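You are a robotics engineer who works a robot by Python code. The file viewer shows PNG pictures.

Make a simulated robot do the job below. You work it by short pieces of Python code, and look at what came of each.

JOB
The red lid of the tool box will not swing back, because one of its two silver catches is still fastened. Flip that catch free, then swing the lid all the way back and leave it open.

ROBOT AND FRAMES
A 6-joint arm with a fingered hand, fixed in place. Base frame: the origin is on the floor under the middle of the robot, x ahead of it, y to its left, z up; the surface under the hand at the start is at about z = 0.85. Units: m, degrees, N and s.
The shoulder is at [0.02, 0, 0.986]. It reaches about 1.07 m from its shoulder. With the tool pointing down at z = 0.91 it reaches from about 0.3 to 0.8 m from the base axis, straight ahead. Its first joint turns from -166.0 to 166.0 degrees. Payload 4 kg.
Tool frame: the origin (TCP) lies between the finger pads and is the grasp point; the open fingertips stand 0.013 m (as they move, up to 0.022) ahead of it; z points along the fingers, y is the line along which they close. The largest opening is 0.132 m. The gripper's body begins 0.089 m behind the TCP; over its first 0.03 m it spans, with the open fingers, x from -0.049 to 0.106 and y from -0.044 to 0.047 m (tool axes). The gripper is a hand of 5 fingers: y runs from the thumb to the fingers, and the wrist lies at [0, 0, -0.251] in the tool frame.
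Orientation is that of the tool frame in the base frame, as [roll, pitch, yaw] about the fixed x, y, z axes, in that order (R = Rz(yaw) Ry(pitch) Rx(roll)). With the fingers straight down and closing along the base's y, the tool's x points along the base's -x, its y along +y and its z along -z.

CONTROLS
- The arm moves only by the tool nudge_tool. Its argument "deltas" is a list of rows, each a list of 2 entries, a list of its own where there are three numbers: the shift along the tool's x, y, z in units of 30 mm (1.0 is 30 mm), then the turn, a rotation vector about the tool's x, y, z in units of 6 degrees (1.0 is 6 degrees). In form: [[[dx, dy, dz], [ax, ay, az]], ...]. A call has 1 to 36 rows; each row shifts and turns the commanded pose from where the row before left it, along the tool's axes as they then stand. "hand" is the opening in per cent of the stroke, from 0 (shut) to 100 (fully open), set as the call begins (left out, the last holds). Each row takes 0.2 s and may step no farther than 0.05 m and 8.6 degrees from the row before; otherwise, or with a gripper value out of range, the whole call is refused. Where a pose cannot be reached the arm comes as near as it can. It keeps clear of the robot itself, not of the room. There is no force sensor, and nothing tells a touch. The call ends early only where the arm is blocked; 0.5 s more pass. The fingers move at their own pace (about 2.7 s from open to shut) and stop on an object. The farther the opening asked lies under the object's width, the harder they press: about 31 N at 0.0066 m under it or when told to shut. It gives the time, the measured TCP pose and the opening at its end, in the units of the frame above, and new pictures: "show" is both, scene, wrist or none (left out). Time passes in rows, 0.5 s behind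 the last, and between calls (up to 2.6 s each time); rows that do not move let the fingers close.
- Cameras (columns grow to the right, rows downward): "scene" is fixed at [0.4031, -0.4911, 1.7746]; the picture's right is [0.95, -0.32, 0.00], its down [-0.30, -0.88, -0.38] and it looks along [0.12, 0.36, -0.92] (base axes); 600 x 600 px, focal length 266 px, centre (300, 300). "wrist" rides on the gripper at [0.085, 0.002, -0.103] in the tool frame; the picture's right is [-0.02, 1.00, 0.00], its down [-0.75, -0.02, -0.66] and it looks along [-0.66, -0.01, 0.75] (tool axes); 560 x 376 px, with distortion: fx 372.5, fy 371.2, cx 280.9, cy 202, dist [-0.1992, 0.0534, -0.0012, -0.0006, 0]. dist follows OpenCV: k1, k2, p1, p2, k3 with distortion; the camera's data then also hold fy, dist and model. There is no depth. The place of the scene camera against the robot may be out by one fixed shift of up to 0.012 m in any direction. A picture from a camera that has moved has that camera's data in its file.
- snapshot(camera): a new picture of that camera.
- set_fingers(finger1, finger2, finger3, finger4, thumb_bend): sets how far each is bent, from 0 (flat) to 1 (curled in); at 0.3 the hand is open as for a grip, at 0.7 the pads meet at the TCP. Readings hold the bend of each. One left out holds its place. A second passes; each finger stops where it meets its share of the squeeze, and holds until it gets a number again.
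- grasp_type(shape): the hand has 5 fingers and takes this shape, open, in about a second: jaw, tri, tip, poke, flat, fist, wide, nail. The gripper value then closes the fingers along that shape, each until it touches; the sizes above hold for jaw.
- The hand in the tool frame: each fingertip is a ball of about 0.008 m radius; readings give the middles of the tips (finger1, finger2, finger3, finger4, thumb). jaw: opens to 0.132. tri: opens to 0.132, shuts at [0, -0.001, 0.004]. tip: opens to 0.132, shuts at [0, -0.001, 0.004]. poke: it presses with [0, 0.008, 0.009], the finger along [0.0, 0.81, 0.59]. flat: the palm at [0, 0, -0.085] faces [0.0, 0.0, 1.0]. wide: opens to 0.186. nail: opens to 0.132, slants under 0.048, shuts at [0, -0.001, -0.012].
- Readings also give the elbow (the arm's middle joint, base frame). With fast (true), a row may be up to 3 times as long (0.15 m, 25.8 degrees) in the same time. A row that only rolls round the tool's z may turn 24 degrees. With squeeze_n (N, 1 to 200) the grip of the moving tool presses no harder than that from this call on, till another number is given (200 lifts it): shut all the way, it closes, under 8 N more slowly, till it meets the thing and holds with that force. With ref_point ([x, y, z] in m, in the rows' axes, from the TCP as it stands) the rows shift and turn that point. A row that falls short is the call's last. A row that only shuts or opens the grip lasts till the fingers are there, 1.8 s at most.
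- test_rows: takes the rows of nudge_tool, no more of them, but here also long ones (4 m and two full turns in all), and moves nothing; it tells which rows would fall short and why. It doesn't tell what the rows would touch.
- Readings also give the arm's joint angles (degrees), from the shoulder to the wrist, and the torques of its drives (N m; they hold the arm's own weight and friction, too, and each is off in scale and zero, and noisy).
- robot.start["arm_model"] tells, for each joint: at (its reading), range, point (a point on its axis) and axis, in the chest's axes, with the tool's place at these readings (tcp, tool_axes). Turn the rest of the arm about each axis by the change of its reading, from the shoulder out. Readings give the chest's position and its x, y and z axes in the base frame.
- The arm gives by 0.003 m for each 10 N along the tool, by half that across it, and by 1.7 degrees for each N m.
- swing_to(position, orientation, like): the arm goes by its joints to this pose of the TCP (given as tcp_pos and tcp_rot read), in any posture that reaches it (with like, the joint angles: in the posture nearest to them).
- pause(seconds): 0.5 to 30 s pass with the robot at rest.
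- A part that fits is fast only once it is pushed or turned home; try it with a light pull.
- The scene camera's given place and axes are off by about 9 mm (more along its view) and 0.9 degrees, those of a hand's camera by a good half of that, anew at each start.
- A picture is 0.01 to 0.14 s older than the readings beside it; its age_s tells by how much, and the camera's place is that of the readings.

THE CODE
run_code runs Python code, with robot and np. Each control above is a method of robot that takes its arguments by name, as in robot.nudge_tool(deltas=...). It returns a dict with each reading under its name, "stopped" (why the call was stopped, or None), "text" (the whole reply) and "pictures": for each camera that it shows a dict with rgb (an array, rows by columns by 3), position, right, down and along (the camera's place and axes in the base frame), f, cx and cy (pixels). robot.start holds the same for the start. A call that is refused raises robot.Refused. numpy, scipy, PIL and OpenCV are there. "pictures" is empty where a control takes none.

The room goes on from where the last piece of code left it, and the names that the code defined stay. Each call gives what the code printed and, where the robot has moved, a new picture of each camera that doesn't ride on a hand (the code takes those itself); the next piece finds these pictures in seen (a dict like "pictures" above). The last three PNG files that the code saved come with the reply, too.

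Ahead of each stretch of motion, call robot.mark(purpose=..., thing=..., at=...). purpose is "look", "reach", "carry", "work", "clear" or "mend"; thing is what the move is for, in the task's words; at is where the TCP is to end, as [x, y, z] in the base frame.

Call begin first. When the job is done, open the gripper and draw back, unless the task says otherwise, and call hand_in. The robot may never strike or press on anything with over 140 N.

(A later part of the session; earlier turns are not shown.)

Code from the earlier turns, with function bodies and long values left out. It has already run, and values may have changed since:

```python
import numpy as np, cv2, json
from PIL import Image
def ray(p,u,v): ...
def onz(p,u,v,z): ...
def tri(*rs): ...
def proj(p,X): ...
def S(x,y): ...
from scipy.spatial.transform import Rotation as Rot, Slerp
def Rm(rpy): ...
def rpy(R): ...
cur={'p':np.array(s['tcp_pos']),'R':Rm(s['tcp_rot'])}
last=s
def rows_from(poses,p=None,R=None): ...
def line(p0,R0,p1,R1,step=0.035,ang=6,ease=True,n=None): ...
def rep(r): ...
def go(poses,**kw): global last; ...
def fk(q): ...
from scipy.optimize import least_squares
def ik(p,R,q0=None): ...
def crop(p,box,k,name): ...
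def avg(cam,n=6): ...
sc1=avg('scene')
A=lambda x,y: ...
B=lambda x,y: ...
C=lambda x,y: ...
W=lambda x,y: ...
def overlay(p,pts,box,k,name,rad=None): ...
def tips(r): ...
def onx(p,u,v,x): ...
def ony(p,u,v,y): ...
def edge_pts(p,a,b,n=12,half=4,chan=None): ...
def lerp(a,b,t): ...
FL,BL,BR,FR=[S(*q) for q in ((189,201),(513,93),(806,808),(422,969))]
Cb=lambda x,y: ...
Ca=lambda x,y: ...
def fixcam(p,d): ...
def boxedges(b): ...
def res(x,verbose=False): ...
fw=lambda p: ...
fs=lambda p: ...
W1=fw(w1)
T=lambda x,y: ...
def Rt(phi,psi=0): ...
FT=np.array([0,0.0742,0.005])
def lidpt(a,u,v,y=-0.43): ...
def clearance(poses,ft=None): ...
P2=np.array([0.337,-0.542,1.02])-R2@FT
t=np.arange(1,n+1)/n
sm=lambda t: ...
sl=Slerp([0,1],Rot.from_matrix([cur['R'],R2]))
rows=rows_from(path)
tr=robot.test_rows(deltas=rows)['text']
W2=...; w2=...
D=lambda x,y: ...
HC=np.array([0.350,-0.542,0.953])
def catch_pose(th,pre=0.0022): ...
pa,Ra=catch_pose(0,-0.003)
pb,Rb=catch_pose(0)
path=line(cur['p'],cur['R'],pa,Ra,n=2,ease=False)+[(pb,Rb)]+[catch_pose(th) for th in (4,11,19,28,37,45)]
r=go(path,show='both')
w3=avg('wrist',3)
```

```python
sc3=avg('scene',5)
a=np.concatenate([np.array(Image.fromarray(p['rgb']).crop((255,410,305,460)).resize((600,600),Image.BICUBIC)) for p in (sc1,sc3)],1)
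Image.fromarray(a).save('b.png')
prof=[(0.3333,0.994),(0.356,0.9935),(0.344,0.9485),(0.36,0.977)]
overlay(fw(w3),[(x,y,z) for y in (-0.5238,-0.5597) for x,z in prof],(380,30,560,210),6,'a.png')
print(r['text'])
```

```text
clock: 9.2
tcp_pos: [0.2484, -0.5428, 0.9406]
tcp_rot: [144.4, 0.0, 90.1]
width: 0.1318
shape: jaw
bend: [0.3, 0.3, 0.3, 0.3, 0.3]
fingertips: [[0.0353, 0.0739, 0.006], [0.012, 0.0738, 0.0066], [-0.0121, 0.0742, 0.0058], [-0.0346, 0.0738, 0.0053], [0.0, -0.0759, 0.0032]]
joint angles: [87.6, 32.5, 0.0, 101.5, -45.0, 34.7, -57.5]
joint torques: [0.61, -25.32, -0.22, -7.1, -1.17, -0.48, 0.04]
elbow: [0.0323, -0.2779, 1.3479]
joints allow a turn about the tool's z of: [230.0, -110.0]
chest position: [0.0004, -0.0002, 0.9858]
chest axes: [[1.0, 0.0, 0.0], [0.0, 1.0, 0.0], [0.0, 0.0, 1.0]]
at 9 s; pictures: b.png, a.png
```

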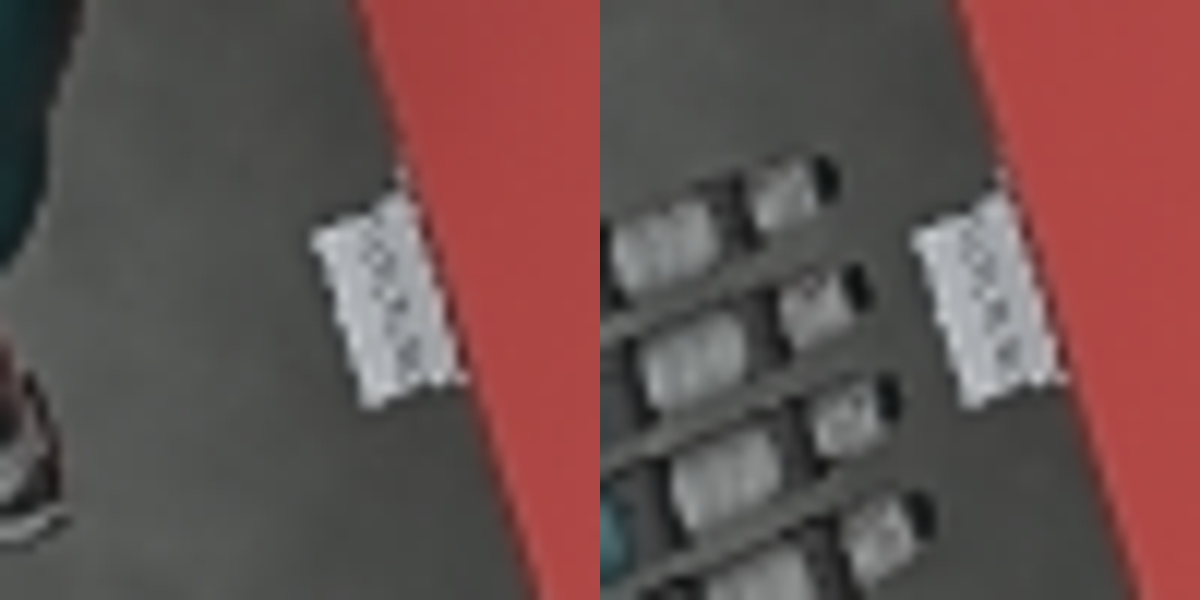

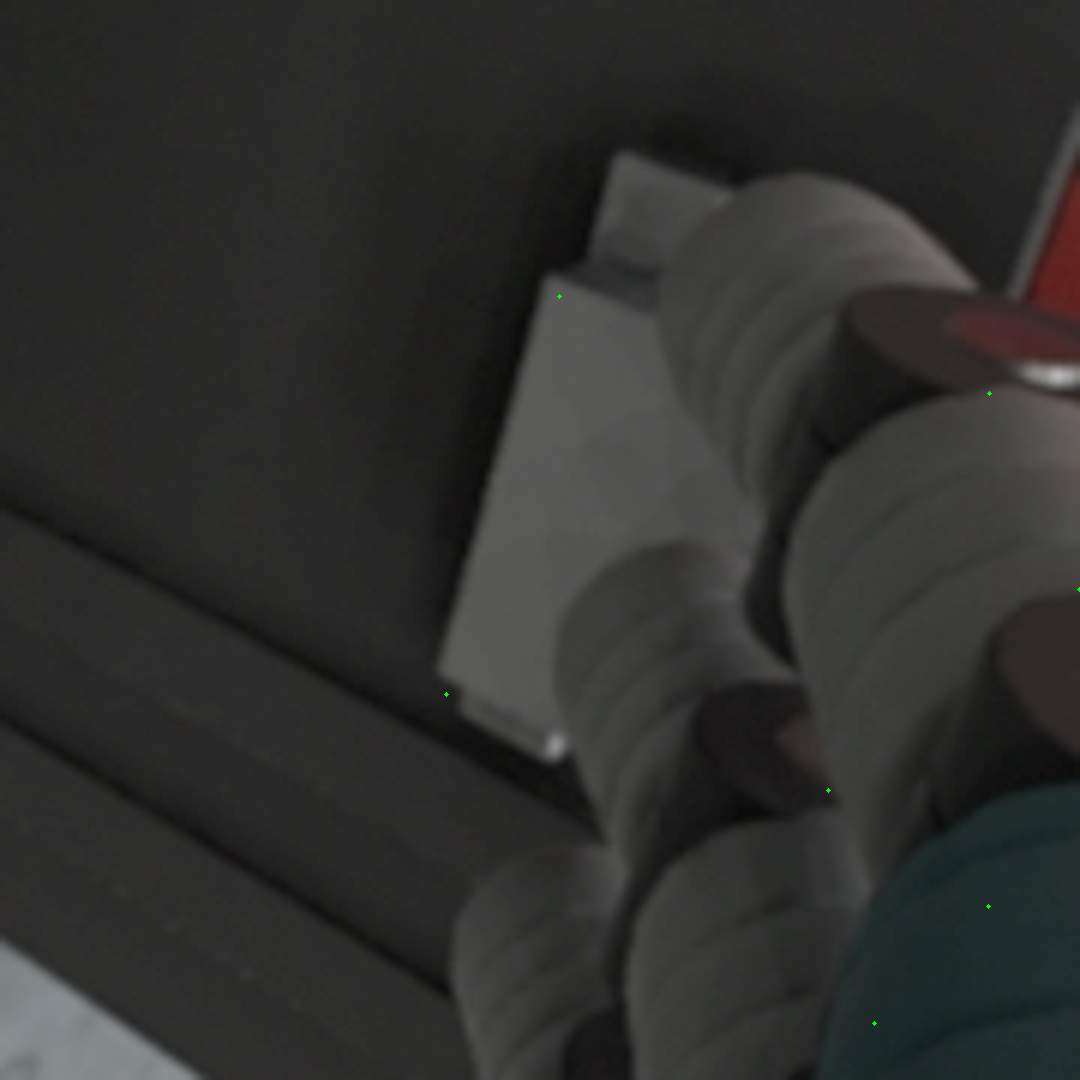

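```python
def tip_pose(x,z,phi,y=-0.542):
    R=Rt(phi); return np.array([x,y,z])-R@FT,R
path=[tip_pose(0.313,0.990,33),tip_pose(0.319,1.003,29),tip_pose(0.329,1.011,25),tip_pose(0.338,1.010,21),tip_pose(0.340,1.003,20),tip_pose(0.340,0.998,20),tip_pose(0.3395,0.9955,20)]
robot.mark(purpose='mend',thing='fastened silver catch',at=[float(x) for x in path[-1][0]])
r=go(path,show='both'); w4=avg('wrist',3); r4=r; print(tips(r), r['fingertips'])
overlay(fw(w4),[(x,y,z) for y in (-0.5238,-0.5597) for x,z in prof],(380,30,560,210),6,'a.png')
```

```text
{'stopped': None, 'clock': 11.0, 'tcp_pos': [0.269, -0.5444, 0.9772], 'tcp_rot': [159.4, 0.0, 90.0], 'width': 0.1318, 'shape': 'jaw', 'bend': [0.3, 0.29, 0.29, 0.3, 0.3], 'joint angles': [77.9, 28.4, 0.0, 94.4, -30.9, 48.3, -53.1], 'joint torques': [-0.65, -22.02, -0.12, -7.53, -0.14, -0.1, 0.1]}
err [ 0.0009 -0.0024  0.0024] [ 0.  -0.6 -0. ]
[[ 0.3403 -0.5091  0.9976]
 [ 0.3411 -0.532   0.9988]
 [ 0.3407 -0.5571  0.9991]
 [ 0.3399 -0.579   0.9982]
 [ 0.1991 -0.5444  0.9475]] [[0.0353, 0.0739, 0.006], [0.0124, 0.0751, 0.0052], [-0.0127, 0.0748, 0.0047], [-0.0346, 0.0738, 0.0053], [0.0, -0.0759, 0.0032]]
at 11 s; pictures: scene, a.png
```

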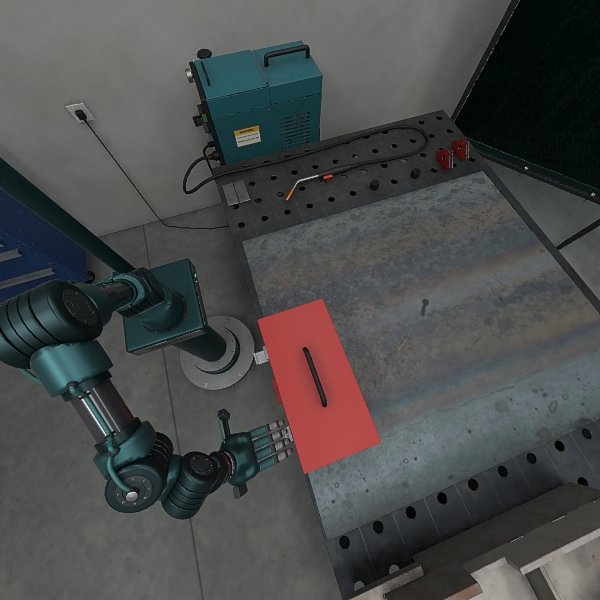

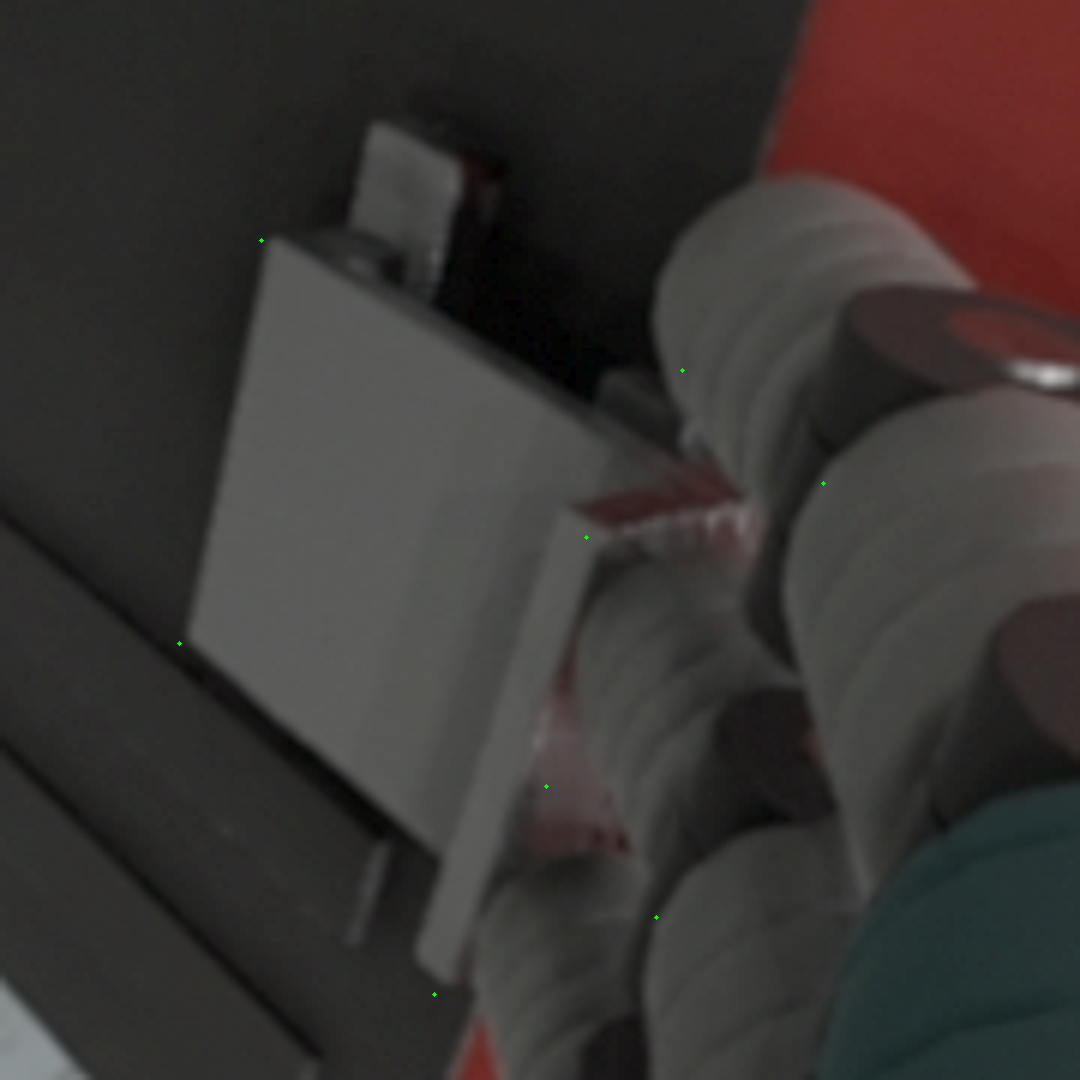

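```python
def catch_pose(th,pre):
    phi=20+0.35*th; R=Rt(phi); a=np.radians(th)
    sb=0.0105-0.006*np.radians(th-(phi-20)); h=0.046-pre
    c=HC+sb*np.array([-np.cos(a),0,-np.sin(a)])+h*np.array([-np.sin(a),0,np.cos(a)])
    return c-R@FT,R
path=[catch_pose(*q) for q in ((1,0.0065),(5,0.008),(11,0.008),(18,0.0075),(26,0.0065),(34,0.0055),(42,0.0045))]
for p,R in path: print(p+R@FT)
robot.mark(purpose='work',thing='fastened silver catch',at=[float(x) for x in catch_pose(90,0.003)[0]])
r=go(path,show='both'); w5=avg('wrist',3); r5=r; print(tips(r), r['fingertips'])
crop(w5,(300,20,560,280),4,'a.png')
sc5=avg('scene',3); crop(sc5,(230,335,330,475),7,'b.png')
```

```text
[ 0.3389 -0.542   0.9923]
[ 0.3366 -0.542   0.99  ]
[ 0.3332 -0.542   0.9884]
[ 0.3293 -0.542   0.9867]
[ 0.3248 -0.542   0.9847]
[ 0.3206 -0.542   0.982 ]
[ 0.3166 -0.542   0.9787]
{'stopped': None, 'clock': 12.9, 'tcp_pos': [0.2522, -0.5426, 0.9418], 'tcp_rot': [144.6, 0.1, 89.8], 'width': 0.1317, 'shape': 'jaw', 'bend': [0.3, 0.31, 0.31, 0.3, 0.3], 'joint angles': [87.1, 32.4, 0.0, 101.3, -44.6, 34.6, -57.0], 'joint torques': [-1.82, -24.46, -0.22, -6.78, -1.13, -0.34, 0.08]}
err [-0.0005 -0.0006  0.0012] [-0.1012 -0.6998 -0.1994]
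[[ 0.316  -0.5075  0.9797]
 [ 0.3141 -0.5307  0.9786]
 [ 0.3144 -0.5543  0.9776]
 [ 0.3153 -0.5774  0.9803]
 [ 0.1922 -0.5425  0.8952]] [[0.0353, 0.0739, 0.006], [0.0121, 0.0718, 0.0058], [-0.0115, 0.0715, 0.0069], [-0.0346, 0.0738, 0.0053], [0.0, -0.0759, 0.0032]]
at 13 s; pictures: scene, a.png, b.png
```

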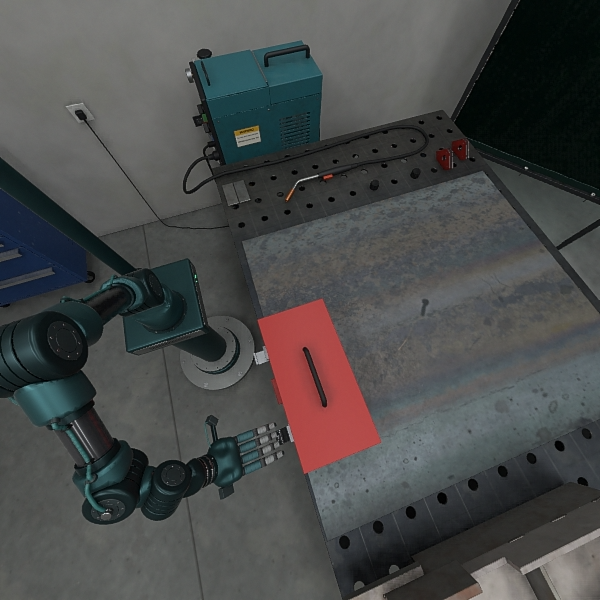

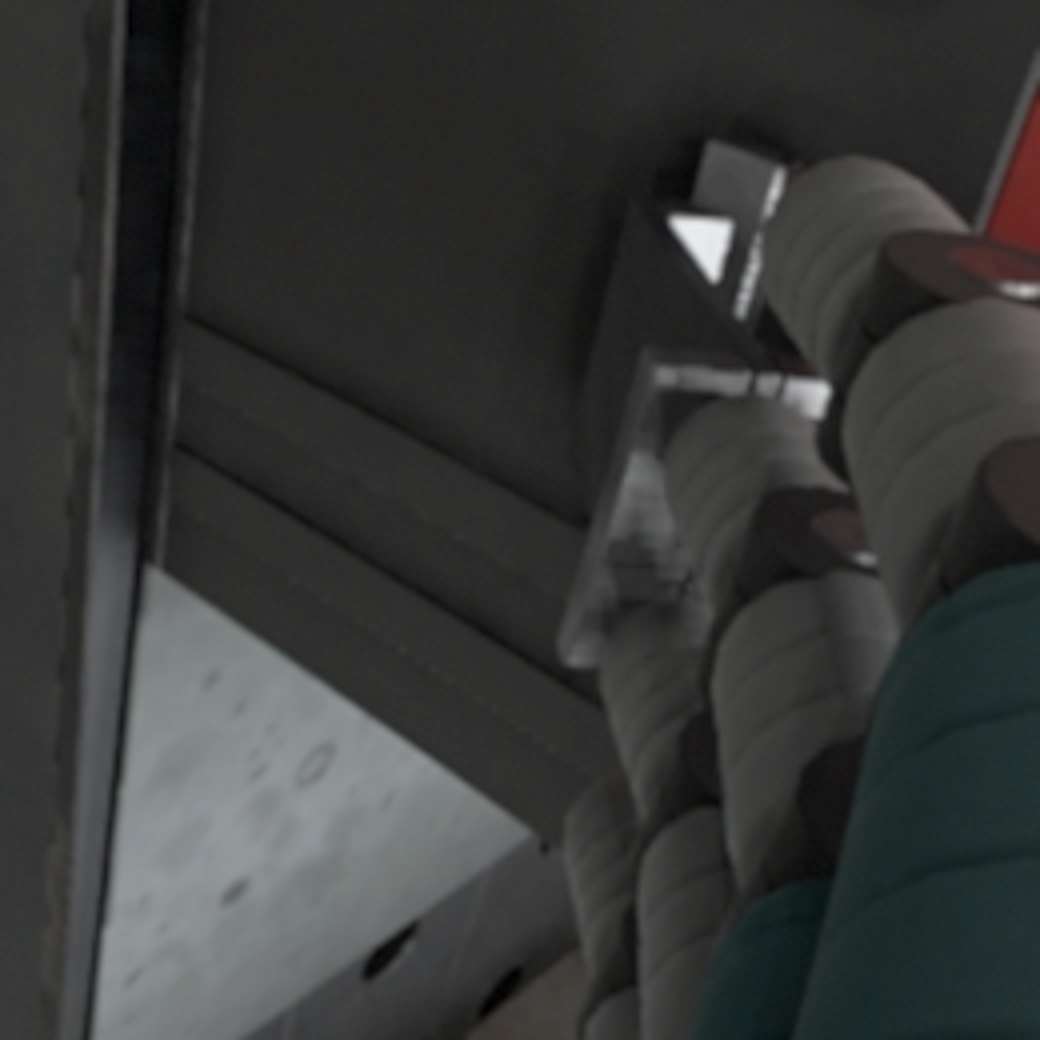

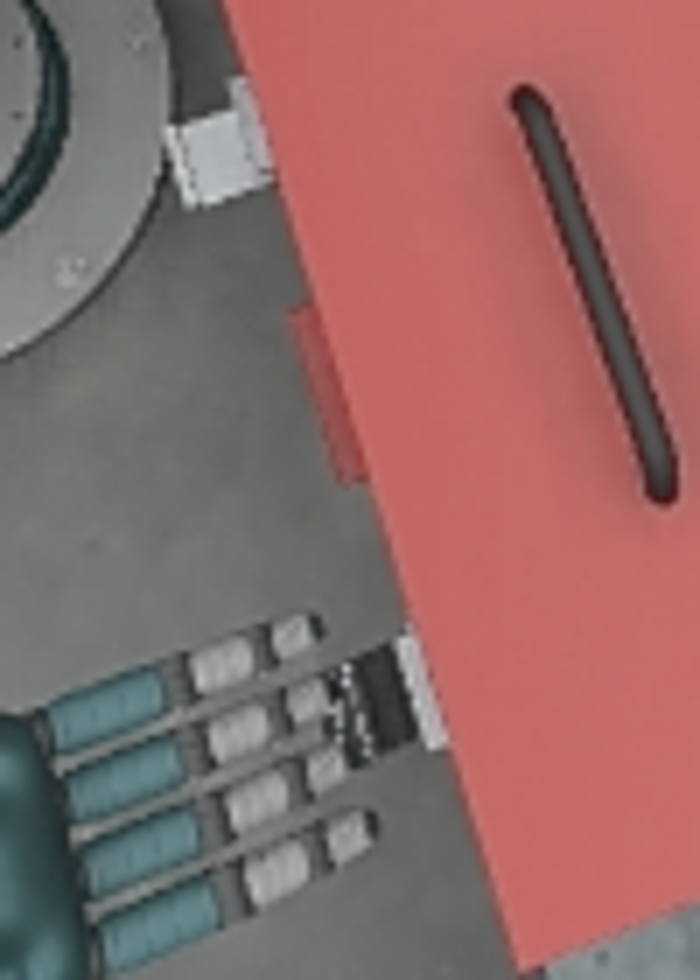

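```python
path=[catch_pose(*q) for q in ((50,0.0045),(60,0.0045),(70,0.0045),(80,0.0045),(88,0.0045),(94,0.004))]
r=go(path,show='both'); w6=avg('wrist',3); r6=r; print(tips(r), r['fingertips'])
crop(w6,(300,20,560,280),4,'a.png')
sc6=avg('scene',3); crop(sc6,(230,335,330,475),7,'b.png')
```

```text
{'stopped': None, 'clock': 14.7, 'tcp_pos': [0.2583, -0.5421, 0.8899], 'tcp_rot': [126.8, 0.0, 89.8], 'width': 0.1317, 'shape': 'jaw', 'bend': [0.3, 0.31, 0.3, 0.3, 0.3], 'joint angles': [93.7, 43.0, 0.0, 105.7, -58.7, 20.7, -65.7], 'joint torques': [-1.71, -28.24, 0.04, -5.47, -2.25, -0.72, 0.03]}
err [-0.0013 -0.0001  0.0001] [-0.0005 -0.3    -0.2   ]
[[ 0.3075 -0.507   0.9455]
 [ 0.306  -0.5302  0.9439]
 [ 0.3066 -0.5532  0.9455]
 [ 0.3066 -0.5769  0.9458]
 [ 0.2154 -0.542   0.8272]] [[0.0353, 0.0739, 0.006], [0.0121, 0.0718, 0.0058], [-0.0109, 0.0735, 0.0054], [-0.0346, 0.0738, 0.0053], [0.0, -0.0759, 0.0032]]
at 15 s; pictures: scene, a.png, b.png
```

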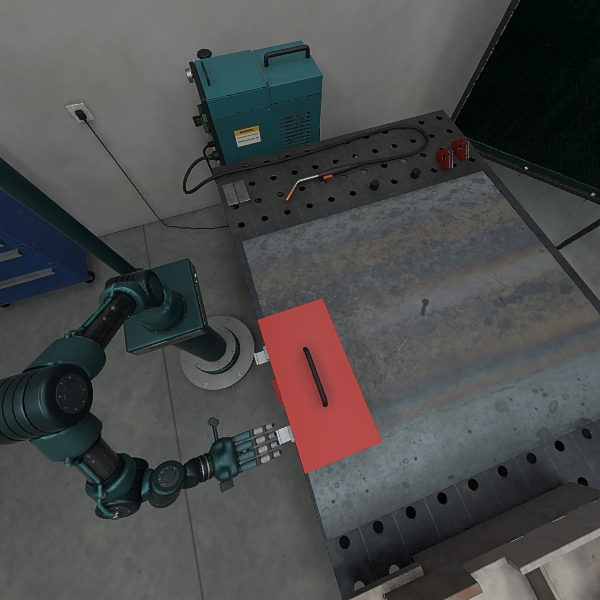

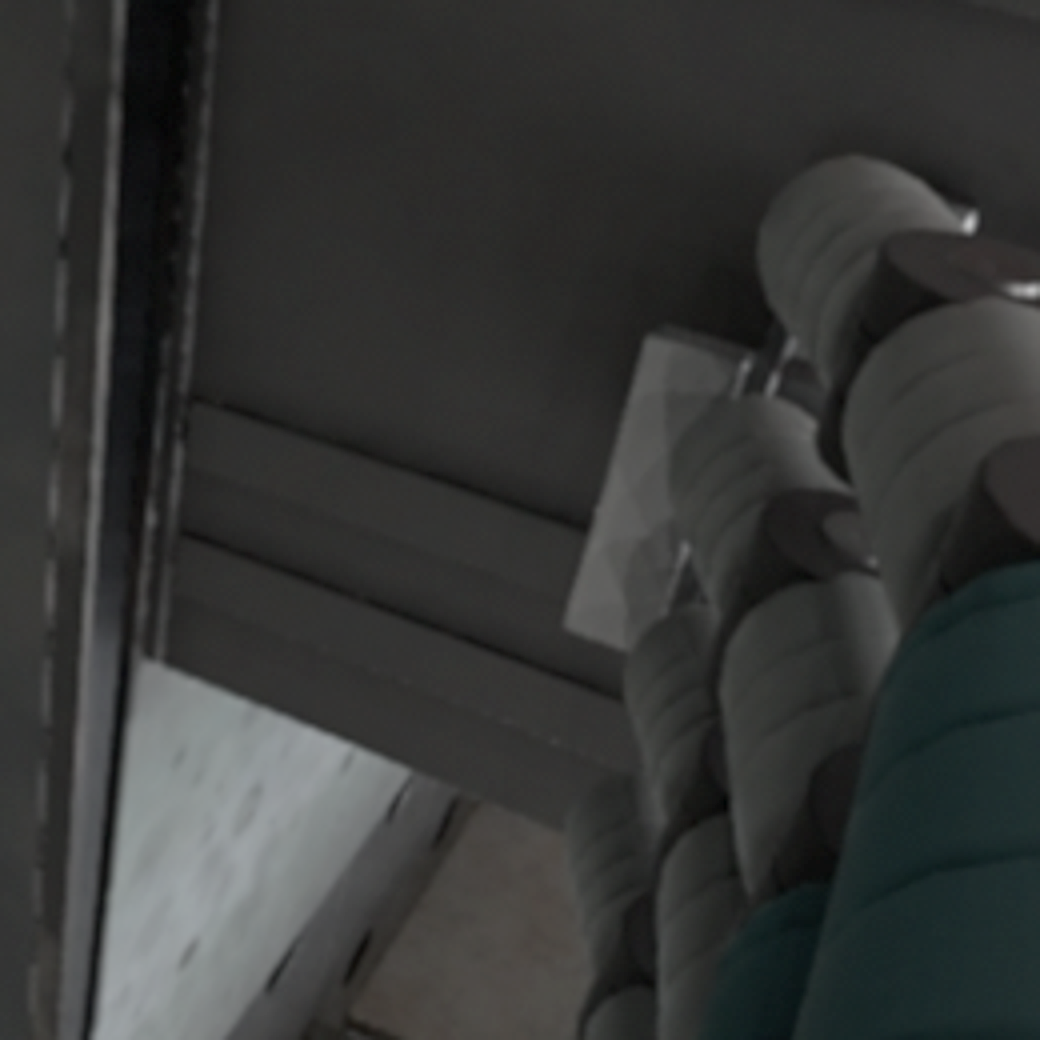

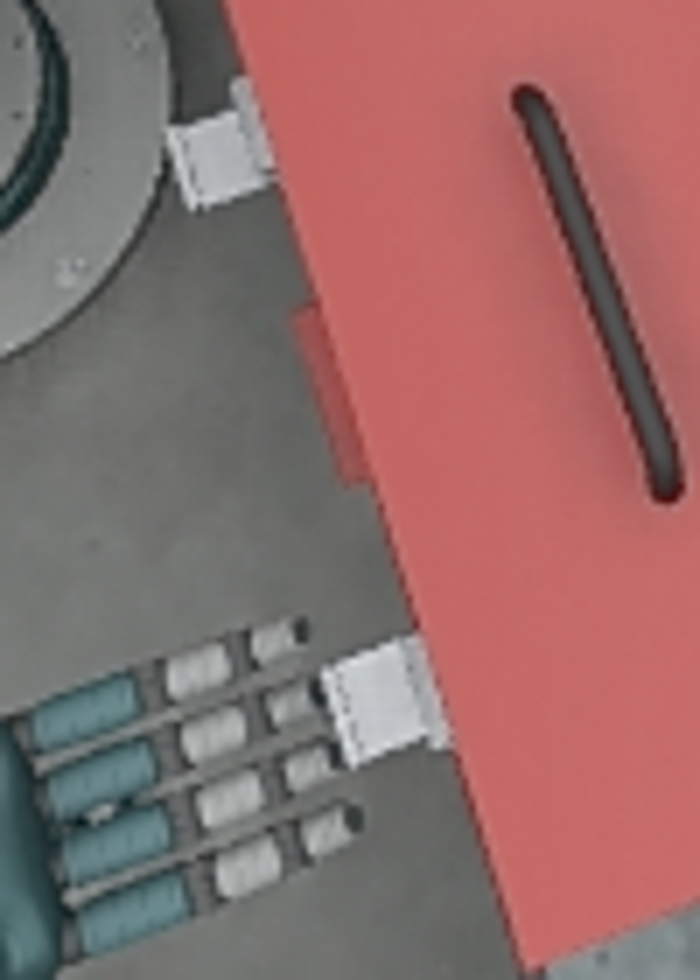

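```python
def box_from_scene(p):
    c=fs(p); out={}
    for n,(a,b) in dict(L=(FL,BL),B=(BL,BR),R=(BR,FR)).items():
        pts=edge_pts(p,lerp(a,b,.1),lerp(a,b,.9),10,4); out[n]=np.array([onz(c,*q,1.0318) for q in pts])
    k=np.polyfit(out['B'][:,1]+0.43,out['B'][:,0],1)
    return dict(xback=round(k[1],4),yaw=round(-np.degrees(k[0]),2),yL=out['L'][:,1].mean().round(4),yR=out['R'][:,1].mean().round(4))
print(box_from_scene(sc1),box_from_scene(sc6))
H=np.array([0.561,0,0.977])
for psi in (-15,-20,-25):
  for a in (90,100,110,120):
    q=[35,30,0,60,0,70,-40]; best=None
    for phi in range(30,-25,-2):
        R=Rt(phi,psi);p=lidpt(a,0.182,0.03); q2,e=ik(p,R,q)
        if e>0.1 or q2[3]<22: break
        q=q2;best=(phi,phi+a-90,q)
    print(psi,a,best)
```

```text
{'xback': np.float64(0.559), 'yaw': np.float64(-0.17), 'yL': np.float64(-0.2311), 'yR': np.float64(-0.6298)} {'xback': np.float64(0.5601), 'yaw': np.float64(0.14), 'yL': np.float64(-0.2312), 'yR': np.float64(-0.6299)}
-15 90 (10, 10, array([ 29.9,  37.3,   0. ,  46.9,  38.7,  77. , -67.7]))
-15 100 (12, 22, array([ 29.3,  40.3,   0. ,  42.7,  34.7,  77.1, -62.9]))
-15 110 (14, 34, array([ 29.4,  42.3,   0. ,  41.4,  26.2,  75.4, -54.1]))
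-15 120 (16, 46, array([ 29.5,  44.1,   0. ,  41.2,  18.4,  72.7, -46. ]))
-20 90 (10, 10, array([ 27.9,  35.3,   0. ,  51.6,  41.5,  70.1, -68. ]))
-20 100 (12, 22, array([ 27.1,  38.6,   0. ,  47. ,  39.8,  70.3, -65.3]))
-20 110 (14, 34, array([ 26.8,  41.1,   0. ,  44.7,  35. ,  69.3, -59.7]))
-20 120 (16, 46, array([ 26.8,  43. ,   0. ,  44.5,  28.7,  66.8, -52.8]))
-25 90 (8, 8, array([ 24.7,  37.2,   0. ,  49.2,  54.8,  66.1, -78.4]))
-25 100 (10, 20, array([ 23.5,  42.5,   0. ,  40. ,  59.2,  67.8, -81.8]))
-25 110 (14, 34, array([ 24.7,  39.8,   0. ,  48.6,  39.8,  62.8, -61.6]))
-25 120 (14, 44, array([ 23.2,  45.7,   0. ,  39.9,  45.2,  64.8, -66. ]))
at 15 s; pictures: none, as the robot has not moved
```

```python
from scipy.interpolate import CubicSpline
TH=np.array([0,-0.0475,0.011])
R3=Rt(72,-8); P3=np.array([0.329,-0.43,0.963])-R3@TH
print(P3, P3+R3@np.array([0,0.0455,0.013]))
p0=cur['p'].copy()
way=np.array([p0,p0+[-0.012,0.002,0.008],[0.255,-0.515,0.94],[0.285,-0.46,0.993],P3])
cs=CubicSpline([0,0.15,0.42,0.72,1],way,bc_type='natural')
sl=Slerp([0,1],Rot.from_matrix([cur['R'],R3]))
n=11; path=[(cs(x),sl(x).as_matrix()) for x in [sm(i/n) for i in range(1,n+1)]]
for i,(p,R) in enumerate(path):
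    o=max(0.0455,0.074-0.0048*i)
    print(p,'fing',p+R@np.array([0,o,0.01]),'open',p+R@FT,'thumb',p+R@np.array([0,-o,0.01]))
print(robot.test_rows(deltas=rows_from(path))['text'])
```

```text
[ 0.3333 -0.4285  1.0115] [ 0.3596 -0.4303  1.0508]
[ 0.2548 -0.5418  0.8917] fing [ 0.3065 -0.5419  0.9456] open [ 0.3026 -0.5419  0.9487] thumb [ 0.2192 -0.5418  0.8261]
[ 0.2489 -0.5407  0.8958] fing [ 0.2966 -0.5411  0.947 ] open [ 0.2953 -0.541   0.954 ] thumb [ 0.2178 -0.5407  0.8332]
[ 0.2462 -0.5367  0.9054] fing [ 0.2896 -0.5373  0.954 ] open [ 0.2908 -0.5372  0.965 ] thumb [ 0.2196 -0.5368  0.8459]
[ 0.2492 -0.5276  0.9222] fing [ 0.2883 -0.5283  0.9682] open [ 0.2915 -0.5282  0.9833] thumb [ 0.2272 -0.5277  0.8659]
[ 0.2565 -0.5116  0.9442] fing [ 0.2916 -0.5125  0.9874] open [ 0.2965 -0.5123  1.0069] thumb [ 0.239  -0.5119  0.8913]
[ 0.2663 -0.4897  0.9672] fing [ 0.2975 -0.4908  1.0076] open [ 0.3038 -0.4906  1.0315] thumb [ 0.253  -0.4902  0.918 ]
[ 0.2789 -0.4678  0.9868] fing [ 0.3067 -0.4689  1.0242] open [ 0.3139 -0.4686  1.0525] thumb [ 0.2693 -0.4685  0.9412]
[ 0.2942 -0.4511  0.9994] fing [ 0.3206 -0.4524  1.0378] open [ 0.3268 -0.4519  1.0663] thumb [ 0.2863 -0.452   0.9535]
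[ 0.3101 -0.4402  1.006 ] fing [ 0.3353 -0.4416  1.0452] open [ 0.3406 -0.441   1.0739] thumb [ 0.3036 -0.4413  0.9599]
[ 0.3238 -0.433   1.0096] fing [ 0.348  -0.4344  1.0494] open [ 0.3526 -0.4337  1.0781] thumb [ 0.3184 -0.4343  0.9633]
[ 0.3333 -0.4285  1.0115] fing [ 0.3568 -0.4299  1.0518] open [ 0.361  -0.4292  1.0806] thumb [ 0.3287 -0.4299  0.9652]
every row is in reach
fingertips at the last pose, as now bent (base frame): [[0.366, -0.396, 1.079], [0.363, -0.419, 1.078], [0.36, -0.442, 1.081], [0.357, -0.465, 1.082], [0.313, -0.43, 0.939]]
at 15 s; pictures: scene
```

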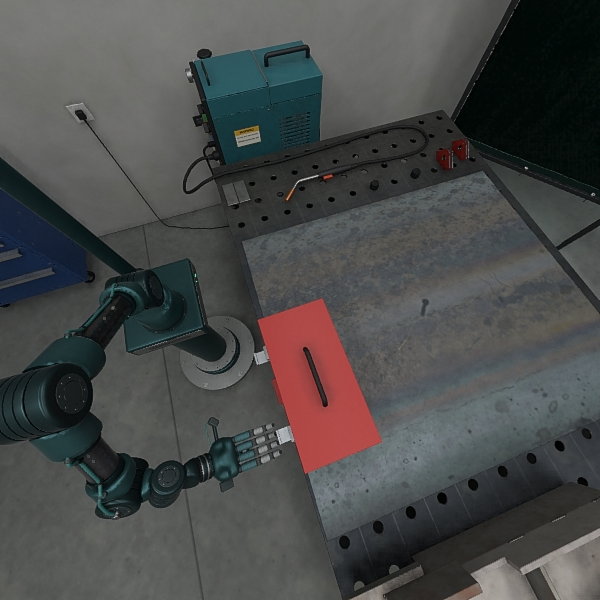

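```python
robot.mark(purpose='reach',thing='red lid (front lip)',at=[float(x) for x in P3+[0.021,0,0]])
r=go(path,hand=57,show='both'); w7=avg('wrist',4); r7=r; print(tips(r), r['fingertips'])
W7=fw(w7)
lp=[(0.361,0.977),(0.361,0.985),(0.348,0.977),(0.348,0.985)]
overlay(W7,[(x,y,z) for y in (-0.395,-0.465) for x,z in lp],(60,20,360,280),4,'a.png')
Image.fromarray(w7['rgb']).resize((1120,752),Image.LANCZOS).save('b.png')
```

```text
{'stopped': None, 'clock': 17.4, 'tcp_pos': [0.3328, -0.4301, 1.0124], 'tcp_rot': [107.9, 2.5, 82.2], 'width': 0.075, 'shape': 'jaw', 'bend': [0.47, 0.47, 0.47, 0.47, 0.48], 'joint angles': [90.3, 29.5, 0.0, 131.8, -70.5, -1.8, -72.4], 'joint torques': [-0.49, -20.36, -0.3, -4.41, -2.18, -0.39, 0.07]}
err [-0.0005 -0.0016  0.0009] [-0.0262  0.0681 -0.1896]
[[ 0.3563 -0.3954  1.0526]
 [ 0.3529 -0.4189  1.053 ]
 [ 0.3502 -0.4433  1.0539]
 [ 0.3472 -0.4652  1.0561]
 [ 0.3215 -0.43    0.9671]] [[0.0358, 0.0455, 0.0048], [0.012, 0.0448, 0.0049], [-0.0125, 0.0449, 0.0055], [-0.0347, 0.046, 0.0051], [0.0005, -0.0466, 0.0033]]
at 17 s; pictures: scene, a.png, b.png
```

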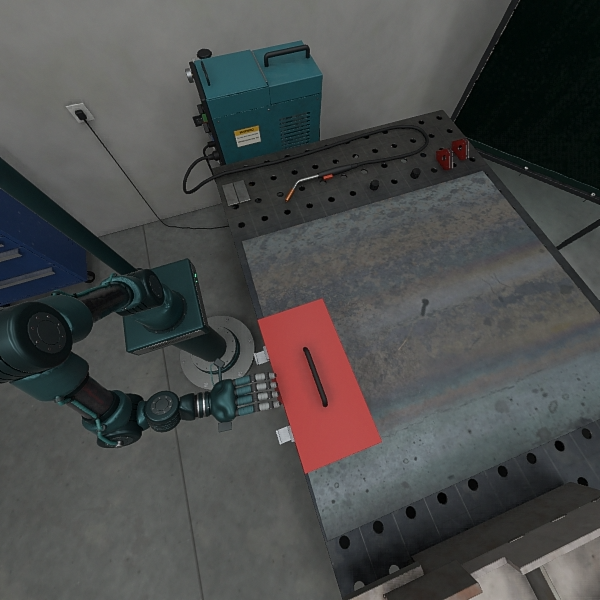

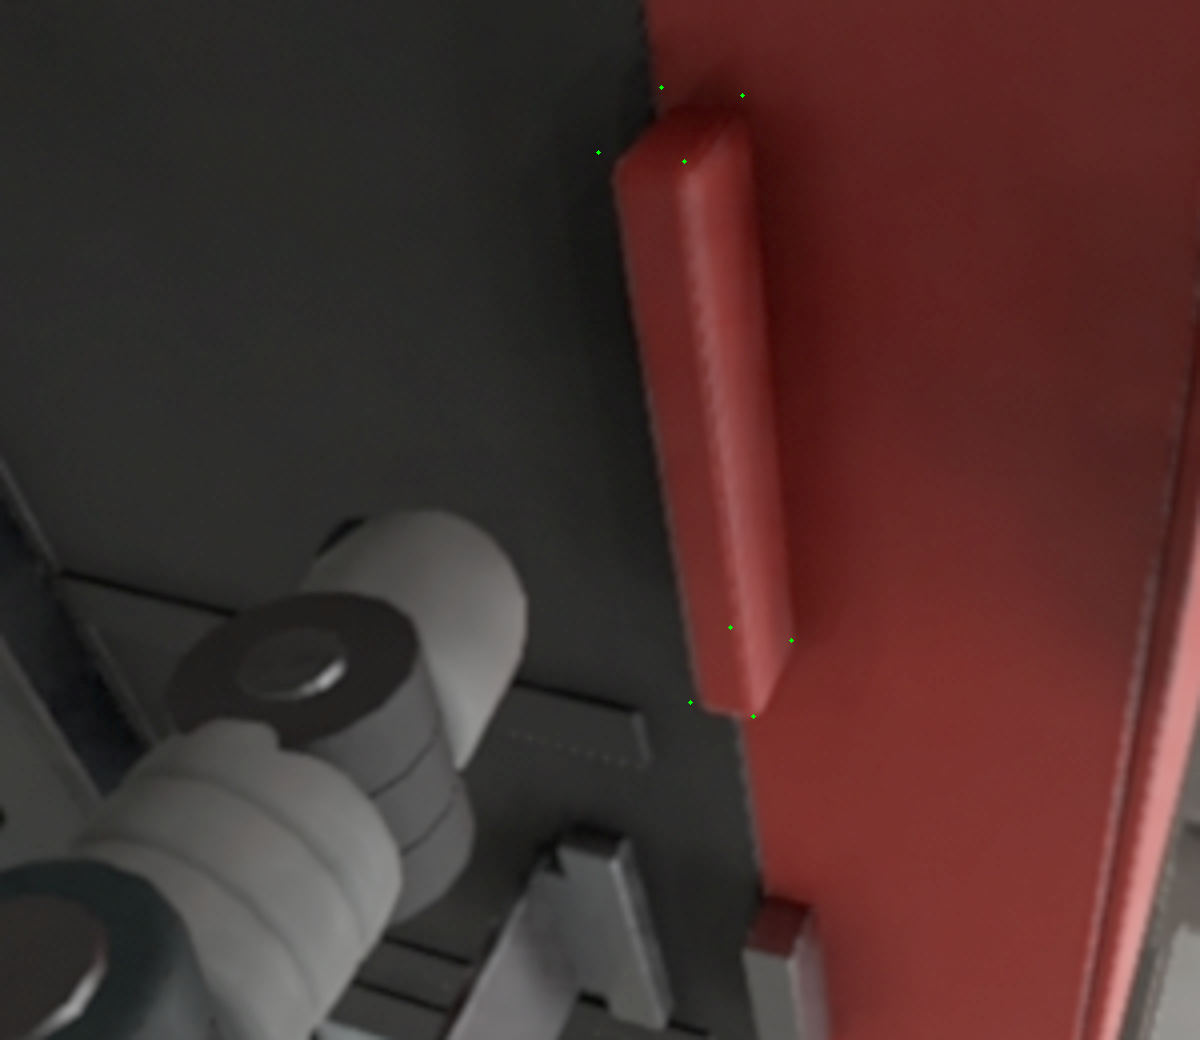

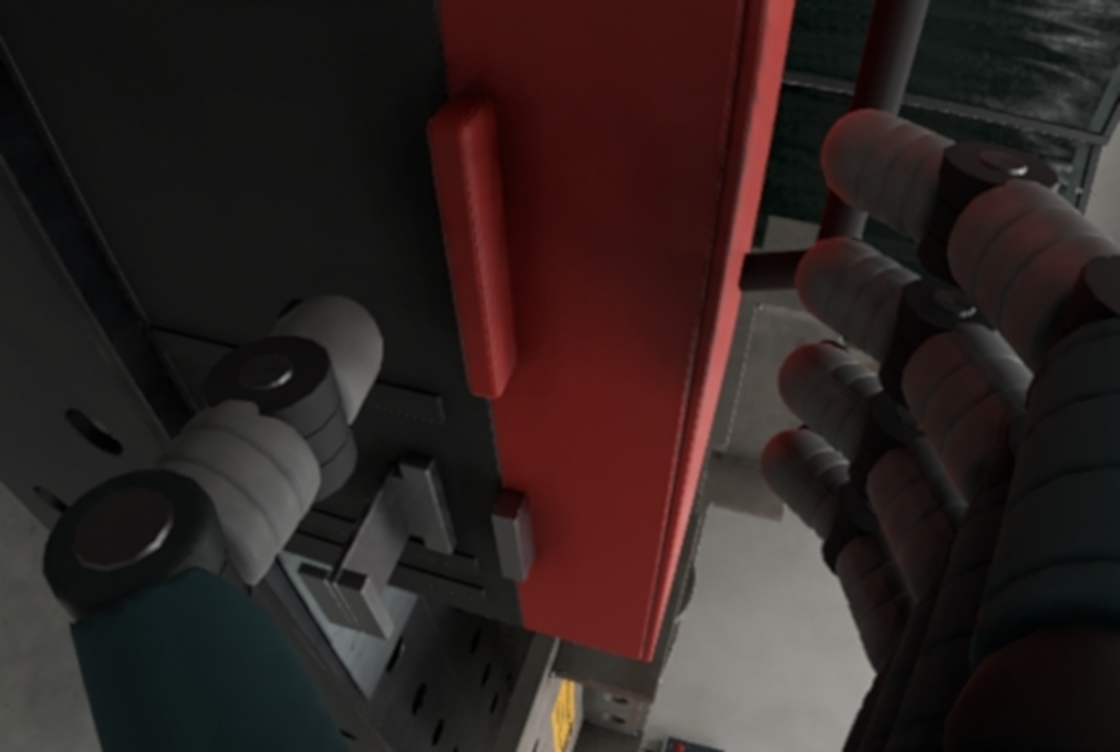

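```python
G=lambda x,y:(60+x/4-.5,20+y/4-.5)
print('lip front low +y',ony(W7,*G(615,172),-0.3965),' -y',ony(W7,*G(703,708),-0.4645),'root',ony(W7,*G(660,115),-0.3965))
H=np.array([0.560,0,0.977]); TH=np.array([0.0003,-0.0466,0.0033])
def phi_of(a): return 72-0.68*a
def psi_of(a): return -8-8*min(a,60)/60
def thumb_pose(a,u,v):
    R=Rt(phi_of(a),psi_of(a)); return lidpt(a,u,v)-R@TH,R
reach=[thumb_pose(0,0.230,-0.0135),thumb_pose(0,0.219,-0.015),thumb_pose(0,0.2115,-0.015)]
lift=[thumb_pose(*q) for q in ((0,0.2098,-0.012),(0.7,0.2095,-0.009),(3,0.2095,-0.009),(6,0.209,-0.009),(10,0.207,-0.009),(14,0.203,-0.009),(18,0.198,-0.009),(22,0.193,-0.009),(26,0.190,-0.008),(29,0.188,-0.007))]
for p,R in reach+lift: print(p+R@TH)
tr=robot.test_rows(deltas=rows_from(reach+lift))['text'];print(tr)
if 'every row' in tr:
    robot.mark(purpose='work',thing='red lid',at=[float(x) for x in lift[-1][0]])
    r=go(reach+lift,show='both'); w8=avg('wrist',4); r8=r; print(tips(r), r['fingertips'])
    sc8=avg('scene',3); crop(sc8,(220,270,420,500),5,'a.png'); crop(w8,(0,0,560,376),2,'b.png')
```

```text
lip front low +y [ 0.3475 -0.3965  0.9786]  -y [ 0.3471 -0.4645  0.9791] root [ 0.3584 -0.3965  0.9779]
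[ 0.33   -0.43    0.9635]
[ 0.341 -0.43   0.962]
[ 0.3485 -0.43    0.962 ]
[ 0.3502 -0.43    0.965 ]
[ 0.3504 -0.43    0.9706]
[ 0.3503 -0.43    0.979 ]
[ 0.3512 -0.43    0.9899]
[ 0.3546 -0.43    1.0041]
[ 0.3609 -0.43    1.0174]
[ 0.3689 -0.43    1.0296]
[ 0.3777 -0.43    1.041 ]
[ 0.3857 -0.43    1.0531]
[ 0.3922 -0.43    1.062 ]
every row is in reach
fingertips at the last pose, as now bent (base frame): [[0.457, -0.398, 1.13], [0.452, -0.42, 1.132], [0.448, -0.444, 1.135], [0.445, -0.466, 1.139], [0.392, -0.431, 1.062]]
{'stopped': None, 'clock': 20.6, 'tcp_pos': [0.4185, -0.4313, 1.1011], 'tcp_rot': [127.2, 7.1, 80.5], 'width': 0.0744, 'shape': 'jaw', 'bend': [0.47, 0.47, 0.47, 0.47, 0.47], 'joint angles': [69.0, 12.0, 0.0, 114.8, -41.3, 11.6, -38.6], 'joint torques': [-0.66, -17.92, -0.27, -9.16, -1.47, -1.33, 0.04]}
err [ 0.0004 -0.0017  0.0002] [ 0.1383  0.0547 -0.0727]
[[ 0.4559 -0.3974  1.1298]
 [ 0.4517 -0.4207  1.1321]
 [ 0.4497 -0.4442  1.1364]
 [ 0.4449 -0.4664  1.1387]
 [ 0.3926 -0.4314  1.0622]] [[0.0358, 0.0455, 0.0048], [0.012, 0.0448, 0.0049], [-0.0119, 0.0471, 0.0056], [-0.0347, 0.046, 0.0051], [0.0005, -0.0466, 0.0033]]
at 21 s; pictures: scene, a.png, b.png
```

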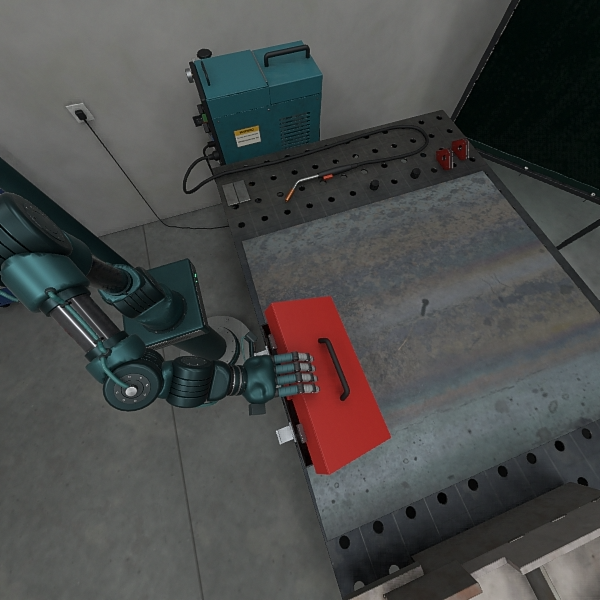

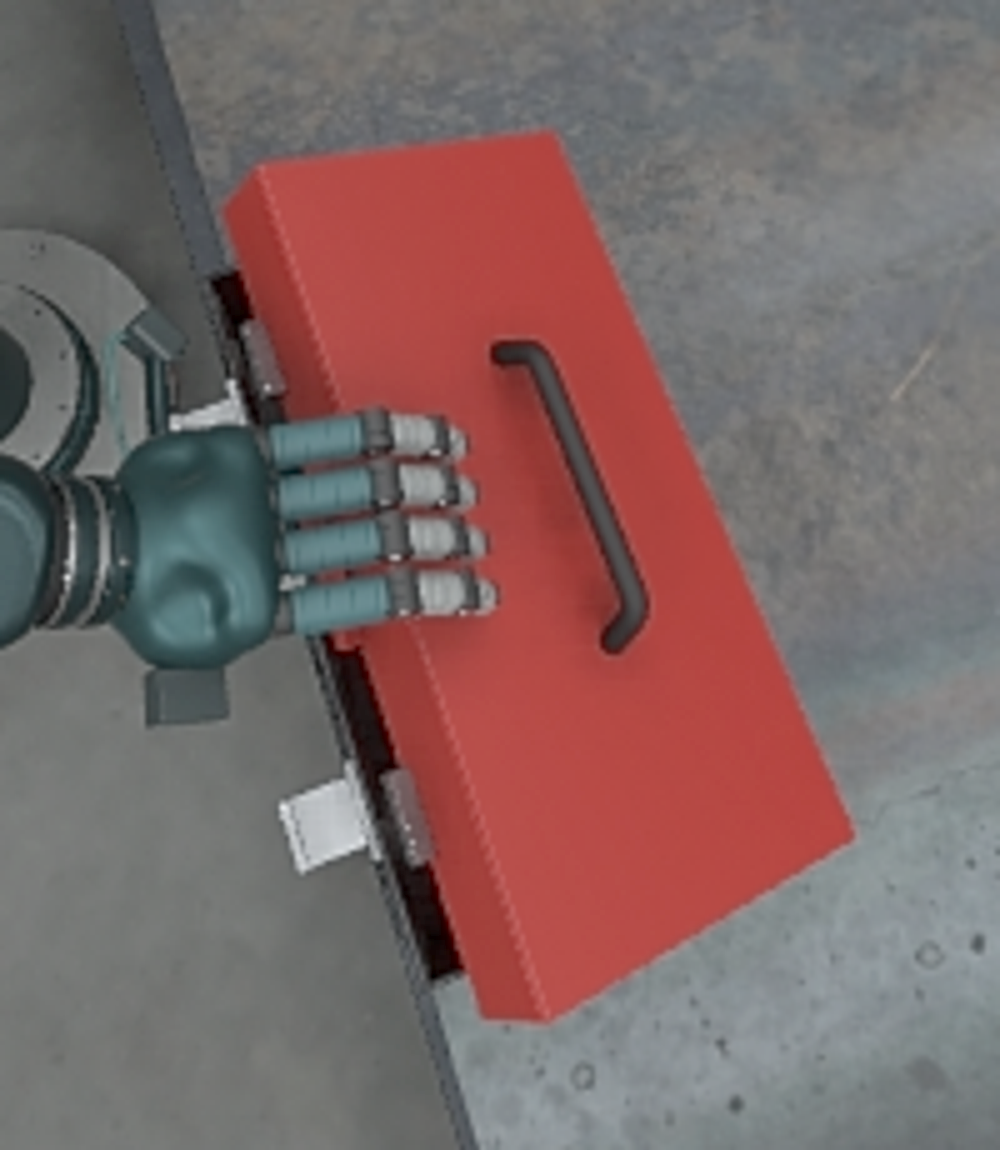

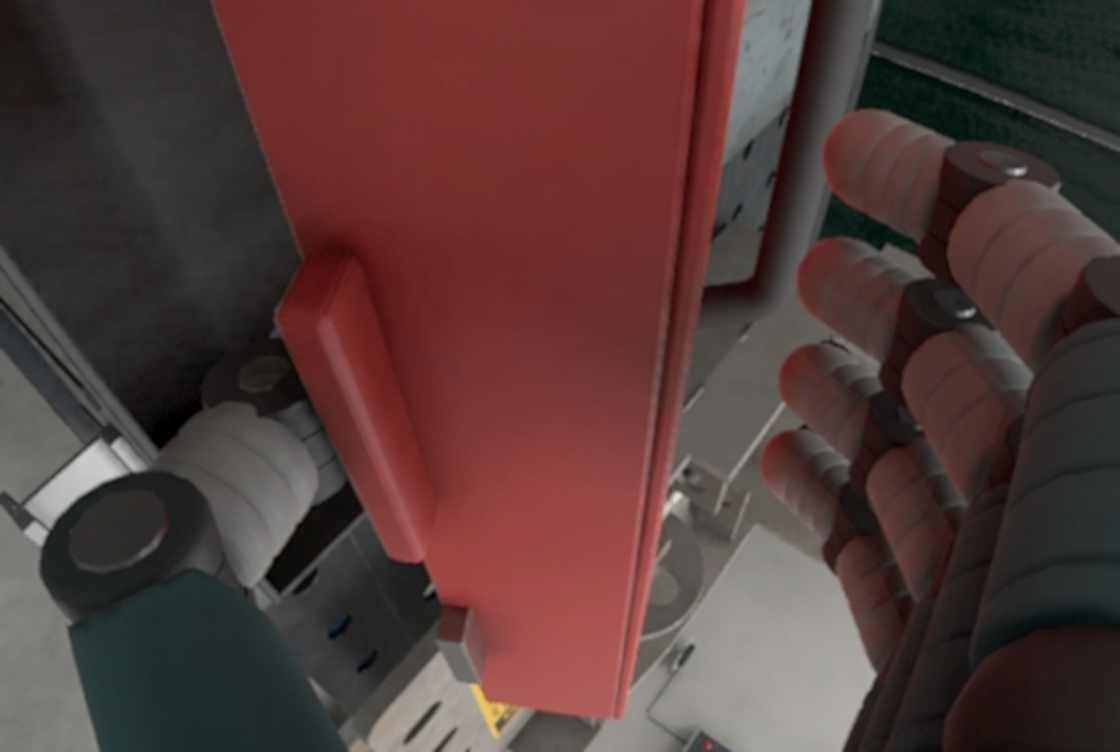

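```python
K=lambda x,y:(220+x/5-.5,270+y/5-.5)
SC8=fs(sc8); W8=fw(w8)
yL,yR=-0.2312,-0.6299
def lid_corner(a,hx,hz,x,y,z):
    a=np.radians(a);u=hx-x;v=z-hz
    return np.array([hx-u*np.cos(a)+v*np.sin(a),y,hz+u*np.sin(a)+v*np.cos(a)])
xf,xb=0.3612,0.5601
obs=[(SC8,K(262,166),(xf-.0005,yL,1.0318)),(SC8,K(555,131),(xb-.0005,yL,1.0318)),(SC8,K(856,835),(xb+.0005,yR,1.0318)),(SC8,K(548,1022),(xf+.0005,yR,1.0318)),(SC8,K(222,208),(xf-.0005,yL,0.977)),(SC8,K(481,1018),(xf+.0005,yR,0.977)),
     (W8,(277/2-.5,314/2-.5),(0.3475,-0.3965,0.9786)),(W8,(390/2-.5,558/2-.5),(0.3475,-0.4645,0.9788)),(W8,(622/2-.5,718/2-.5),(xf+.0005,yR,1.0318))]
f=lambda x:np.concatenate([proj(c,lid_corner(*x,*P))[0]-q for c,q,P in obs])
so=least_squares(f,[28,0.56,0.977],x_scale=[1,.003,.003]);print(so.x,so.fun.round(1))
def to_lid(P,a):
    a=np.radians(a);d=np.atleast_2d(P)-H
    return np.stack([-d[:,0]*np.cos(a)+d[:,2]*np.sin(a),d[:,0]*np.sin(a)+d[:,2]*np.cos(a)],1)
print(to_lid(tips(last),so.x[0]))
print(onz(SC8,*K(212,280),0.977),onz(SC8,*K(432,980),0.977))
```

```text
[29.7078  0.5568  0.9753] [-0.2 -0.8  0.   0.3  0.4  0.5  0.5 -0.4  0.1  0.3  0.3  0.1  0.1  1.7
 -0.3 -2.   0.2 -0. ]
[[ 0.1661  0.0811]
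 [ 0.1709  0.081 ]
 [ 0.1748  0.0838]
 [ 0.1801  0.0834]
 [ 0.1876 -0.0089]]
[ 0.366  -0.2357  0.977 ] [ 0.3678 -0.6254  0.977 ]
at 21 s; pictures: none, as the robot has not moved
```

```python
from scipy.interpolate import PchipInterpolator as PI
H=np.array([0.559,0,0.976])
phi_f=PI([29,48,63,75,85,95,105,115,125],[52.3,36.5,24.5,17.5,14.5,14,14.5,16,18])
psi_f=PI([29,50,75,125],[-11.9,-15,-17,-17])
def tcp_pose(a,u,v): return lidpt(a,u,v),Rt(float(phi_f(a)),float(psi_f(a)))
print('now',to_lid(cur['p'],29))
path=[tcp_pose(*q) for q in ((32,0.184,0.038),(37,0.185,0.036),(43,0.186,0.035),(50,0.187,0.034),(57,0.187,0.034),(63,0.187,0.034),(69,0.187,0.034),(74,0.186,0.034),(78,0.185,0.033),(81,0.184,0.033))]
q=last['joint angles']
for (p,R),a in zip(path,(32,37,43,50,57,63,69,74,78,81)):
    q,e=ik(p,R,q); pts=p+np.array([[0,-.041,.0033],[.035,.04,.005],[-.035,.04,.005],[.106,0,-.089]])@R.T
    print(a,q,e,to_lid(pts,a).round(3).tolist())
tr=robot.test_rows(deltas=rows_from(path))['text'];print(tr)
if 'every row' in tr:
    robot.mark(purpose='work',thing='red lid',at=[float(x) for x in path[-1][0]])
    r=go(path,hand=49,show='both'); w9=avg('wrist',4); r9=r; print(tips(r), r['fingertips'])
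    sc9=avg('scene',3); crop(sc9,(220,260,460,500),5,'a.png'); crop(w9,(0,0,560,376),2,'b.png')
```

```text
now [[0.1838 0.0409]]
32 [ 67.1  11.3   0.  113.4 -38.4  13.9 -37.4] 0.0 [[0.187, -0.003], [0.166, 0.076], [0.181, 0.078], [0.247, 0.047]]
37 [ 63.4  10.5   0.  109.8 -33.3  19.2 -34.9] 0.0 [[0.187, -0.005], [0.167, 0.074], [0.183, 0.076], [0.247, 0.044]]
43 [ 58.8  10.5   0.  104.8 -27.3  25.9 -32.8] 0.0 [[0.187, -0.006], [0.168, 0.073], [0.185, 0.075], [0.246, 0.042]]
50 [ 53.6  11.6   0.   98.5 -20.5  34.1 -31.8] 0.0 [[0.188, -0.007], [0.17, 0.073], [0.188, 0.074], [0.245, 0.039]]
57 [ 48.3  13.9   0.   91.3 -13.1  42.6 -32.5] 0.0 [[0.187, -0.007], [0.17, 0.073], [0.189, 0.074], [0.244, 0.038]]
63 [ 44.1  16.6   0.   85.1  -6.5  49.2 -34.4] 0.0 [[0.186, -0.007], [0.171, 0.073], [0.19, 0.074], [0.242, 0.036]]
69 [ 40.4  19.7   0.   78.7   0.2  55.2 -37.5] 0.0 [[0.184, -0.007], [0.172, 0.074], [0.192, 0.074], [0.242, 0.034]]
74 [ 37.8  22.6   0.   73.4   5.8  59.5 -40.7] 0.0 [[0.181, -0.007], [0.172, 0.074], [0.193, 0.074], [0.24, 0.032]]
78 [ 36.1  24.9   0.   69.5   9.6  62.3 -43.1] 0.0 [[0.179, -0.008], [0.173, 0.074], [0.193, 0.072], [0.239, 0.029]]
81 [ 34.9  26.7   0.   66.5  12.7  64.2 -45.1] 0.0 [[0.176, -0.007], [0.173, 0.074], [0.194, 0.072], [0.238, 0.027]]
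every row is in reach
fingertips at the last pose, as now bent (base frame): [[0.612, -0.399, 1.161], [0.609, -0.421, 1.167], [0.608, -0.444, 1.174], [0.607, -0.466, 1.18], [0.519, -0.432, 1.148]]
{'stopped': None, 'clock': 23.0, 'tcp_pos': [0.5645, -0.4296, 1.1629], 'tcp_rot': [163.7, 16.2, 85.7], 'width': 0.0659, 'shape': 'jaw', 'bend': [0.5, 0.5, 0.5, 0.5, 0.5], 'joint angles': [35.2, 26.9, 0.0, 66.1, 11.6, 64.4, -44.6], 'joint torques': [0.42, -25.59, -0.29, -9.62, 0.31, -0.39, 0.08]}
err [0.0017 0.0004 0.    ] [ 0.1546 -0.3327  0.4065]
[[ 0.6081 -0.3973  1.1595]
 [ 0.6058 -0.4188  1.166 ]
 [ 0.6046 -0.4429  1.1724]
 [ 0.6025 -0.4641  1.1801]
 [ 0.5238 -0.4308  1.1484]] [[0.035, 0.0413, 0.0052], [0.0125, 0.0407, 0.0048], [-0.0125, 0.0411, 0.0055], [-0.0351, 0.041, 0.004], [0.0, -0.0431, 0.0031]]
at 23 s; pictures: scene, a.png, b.png
```

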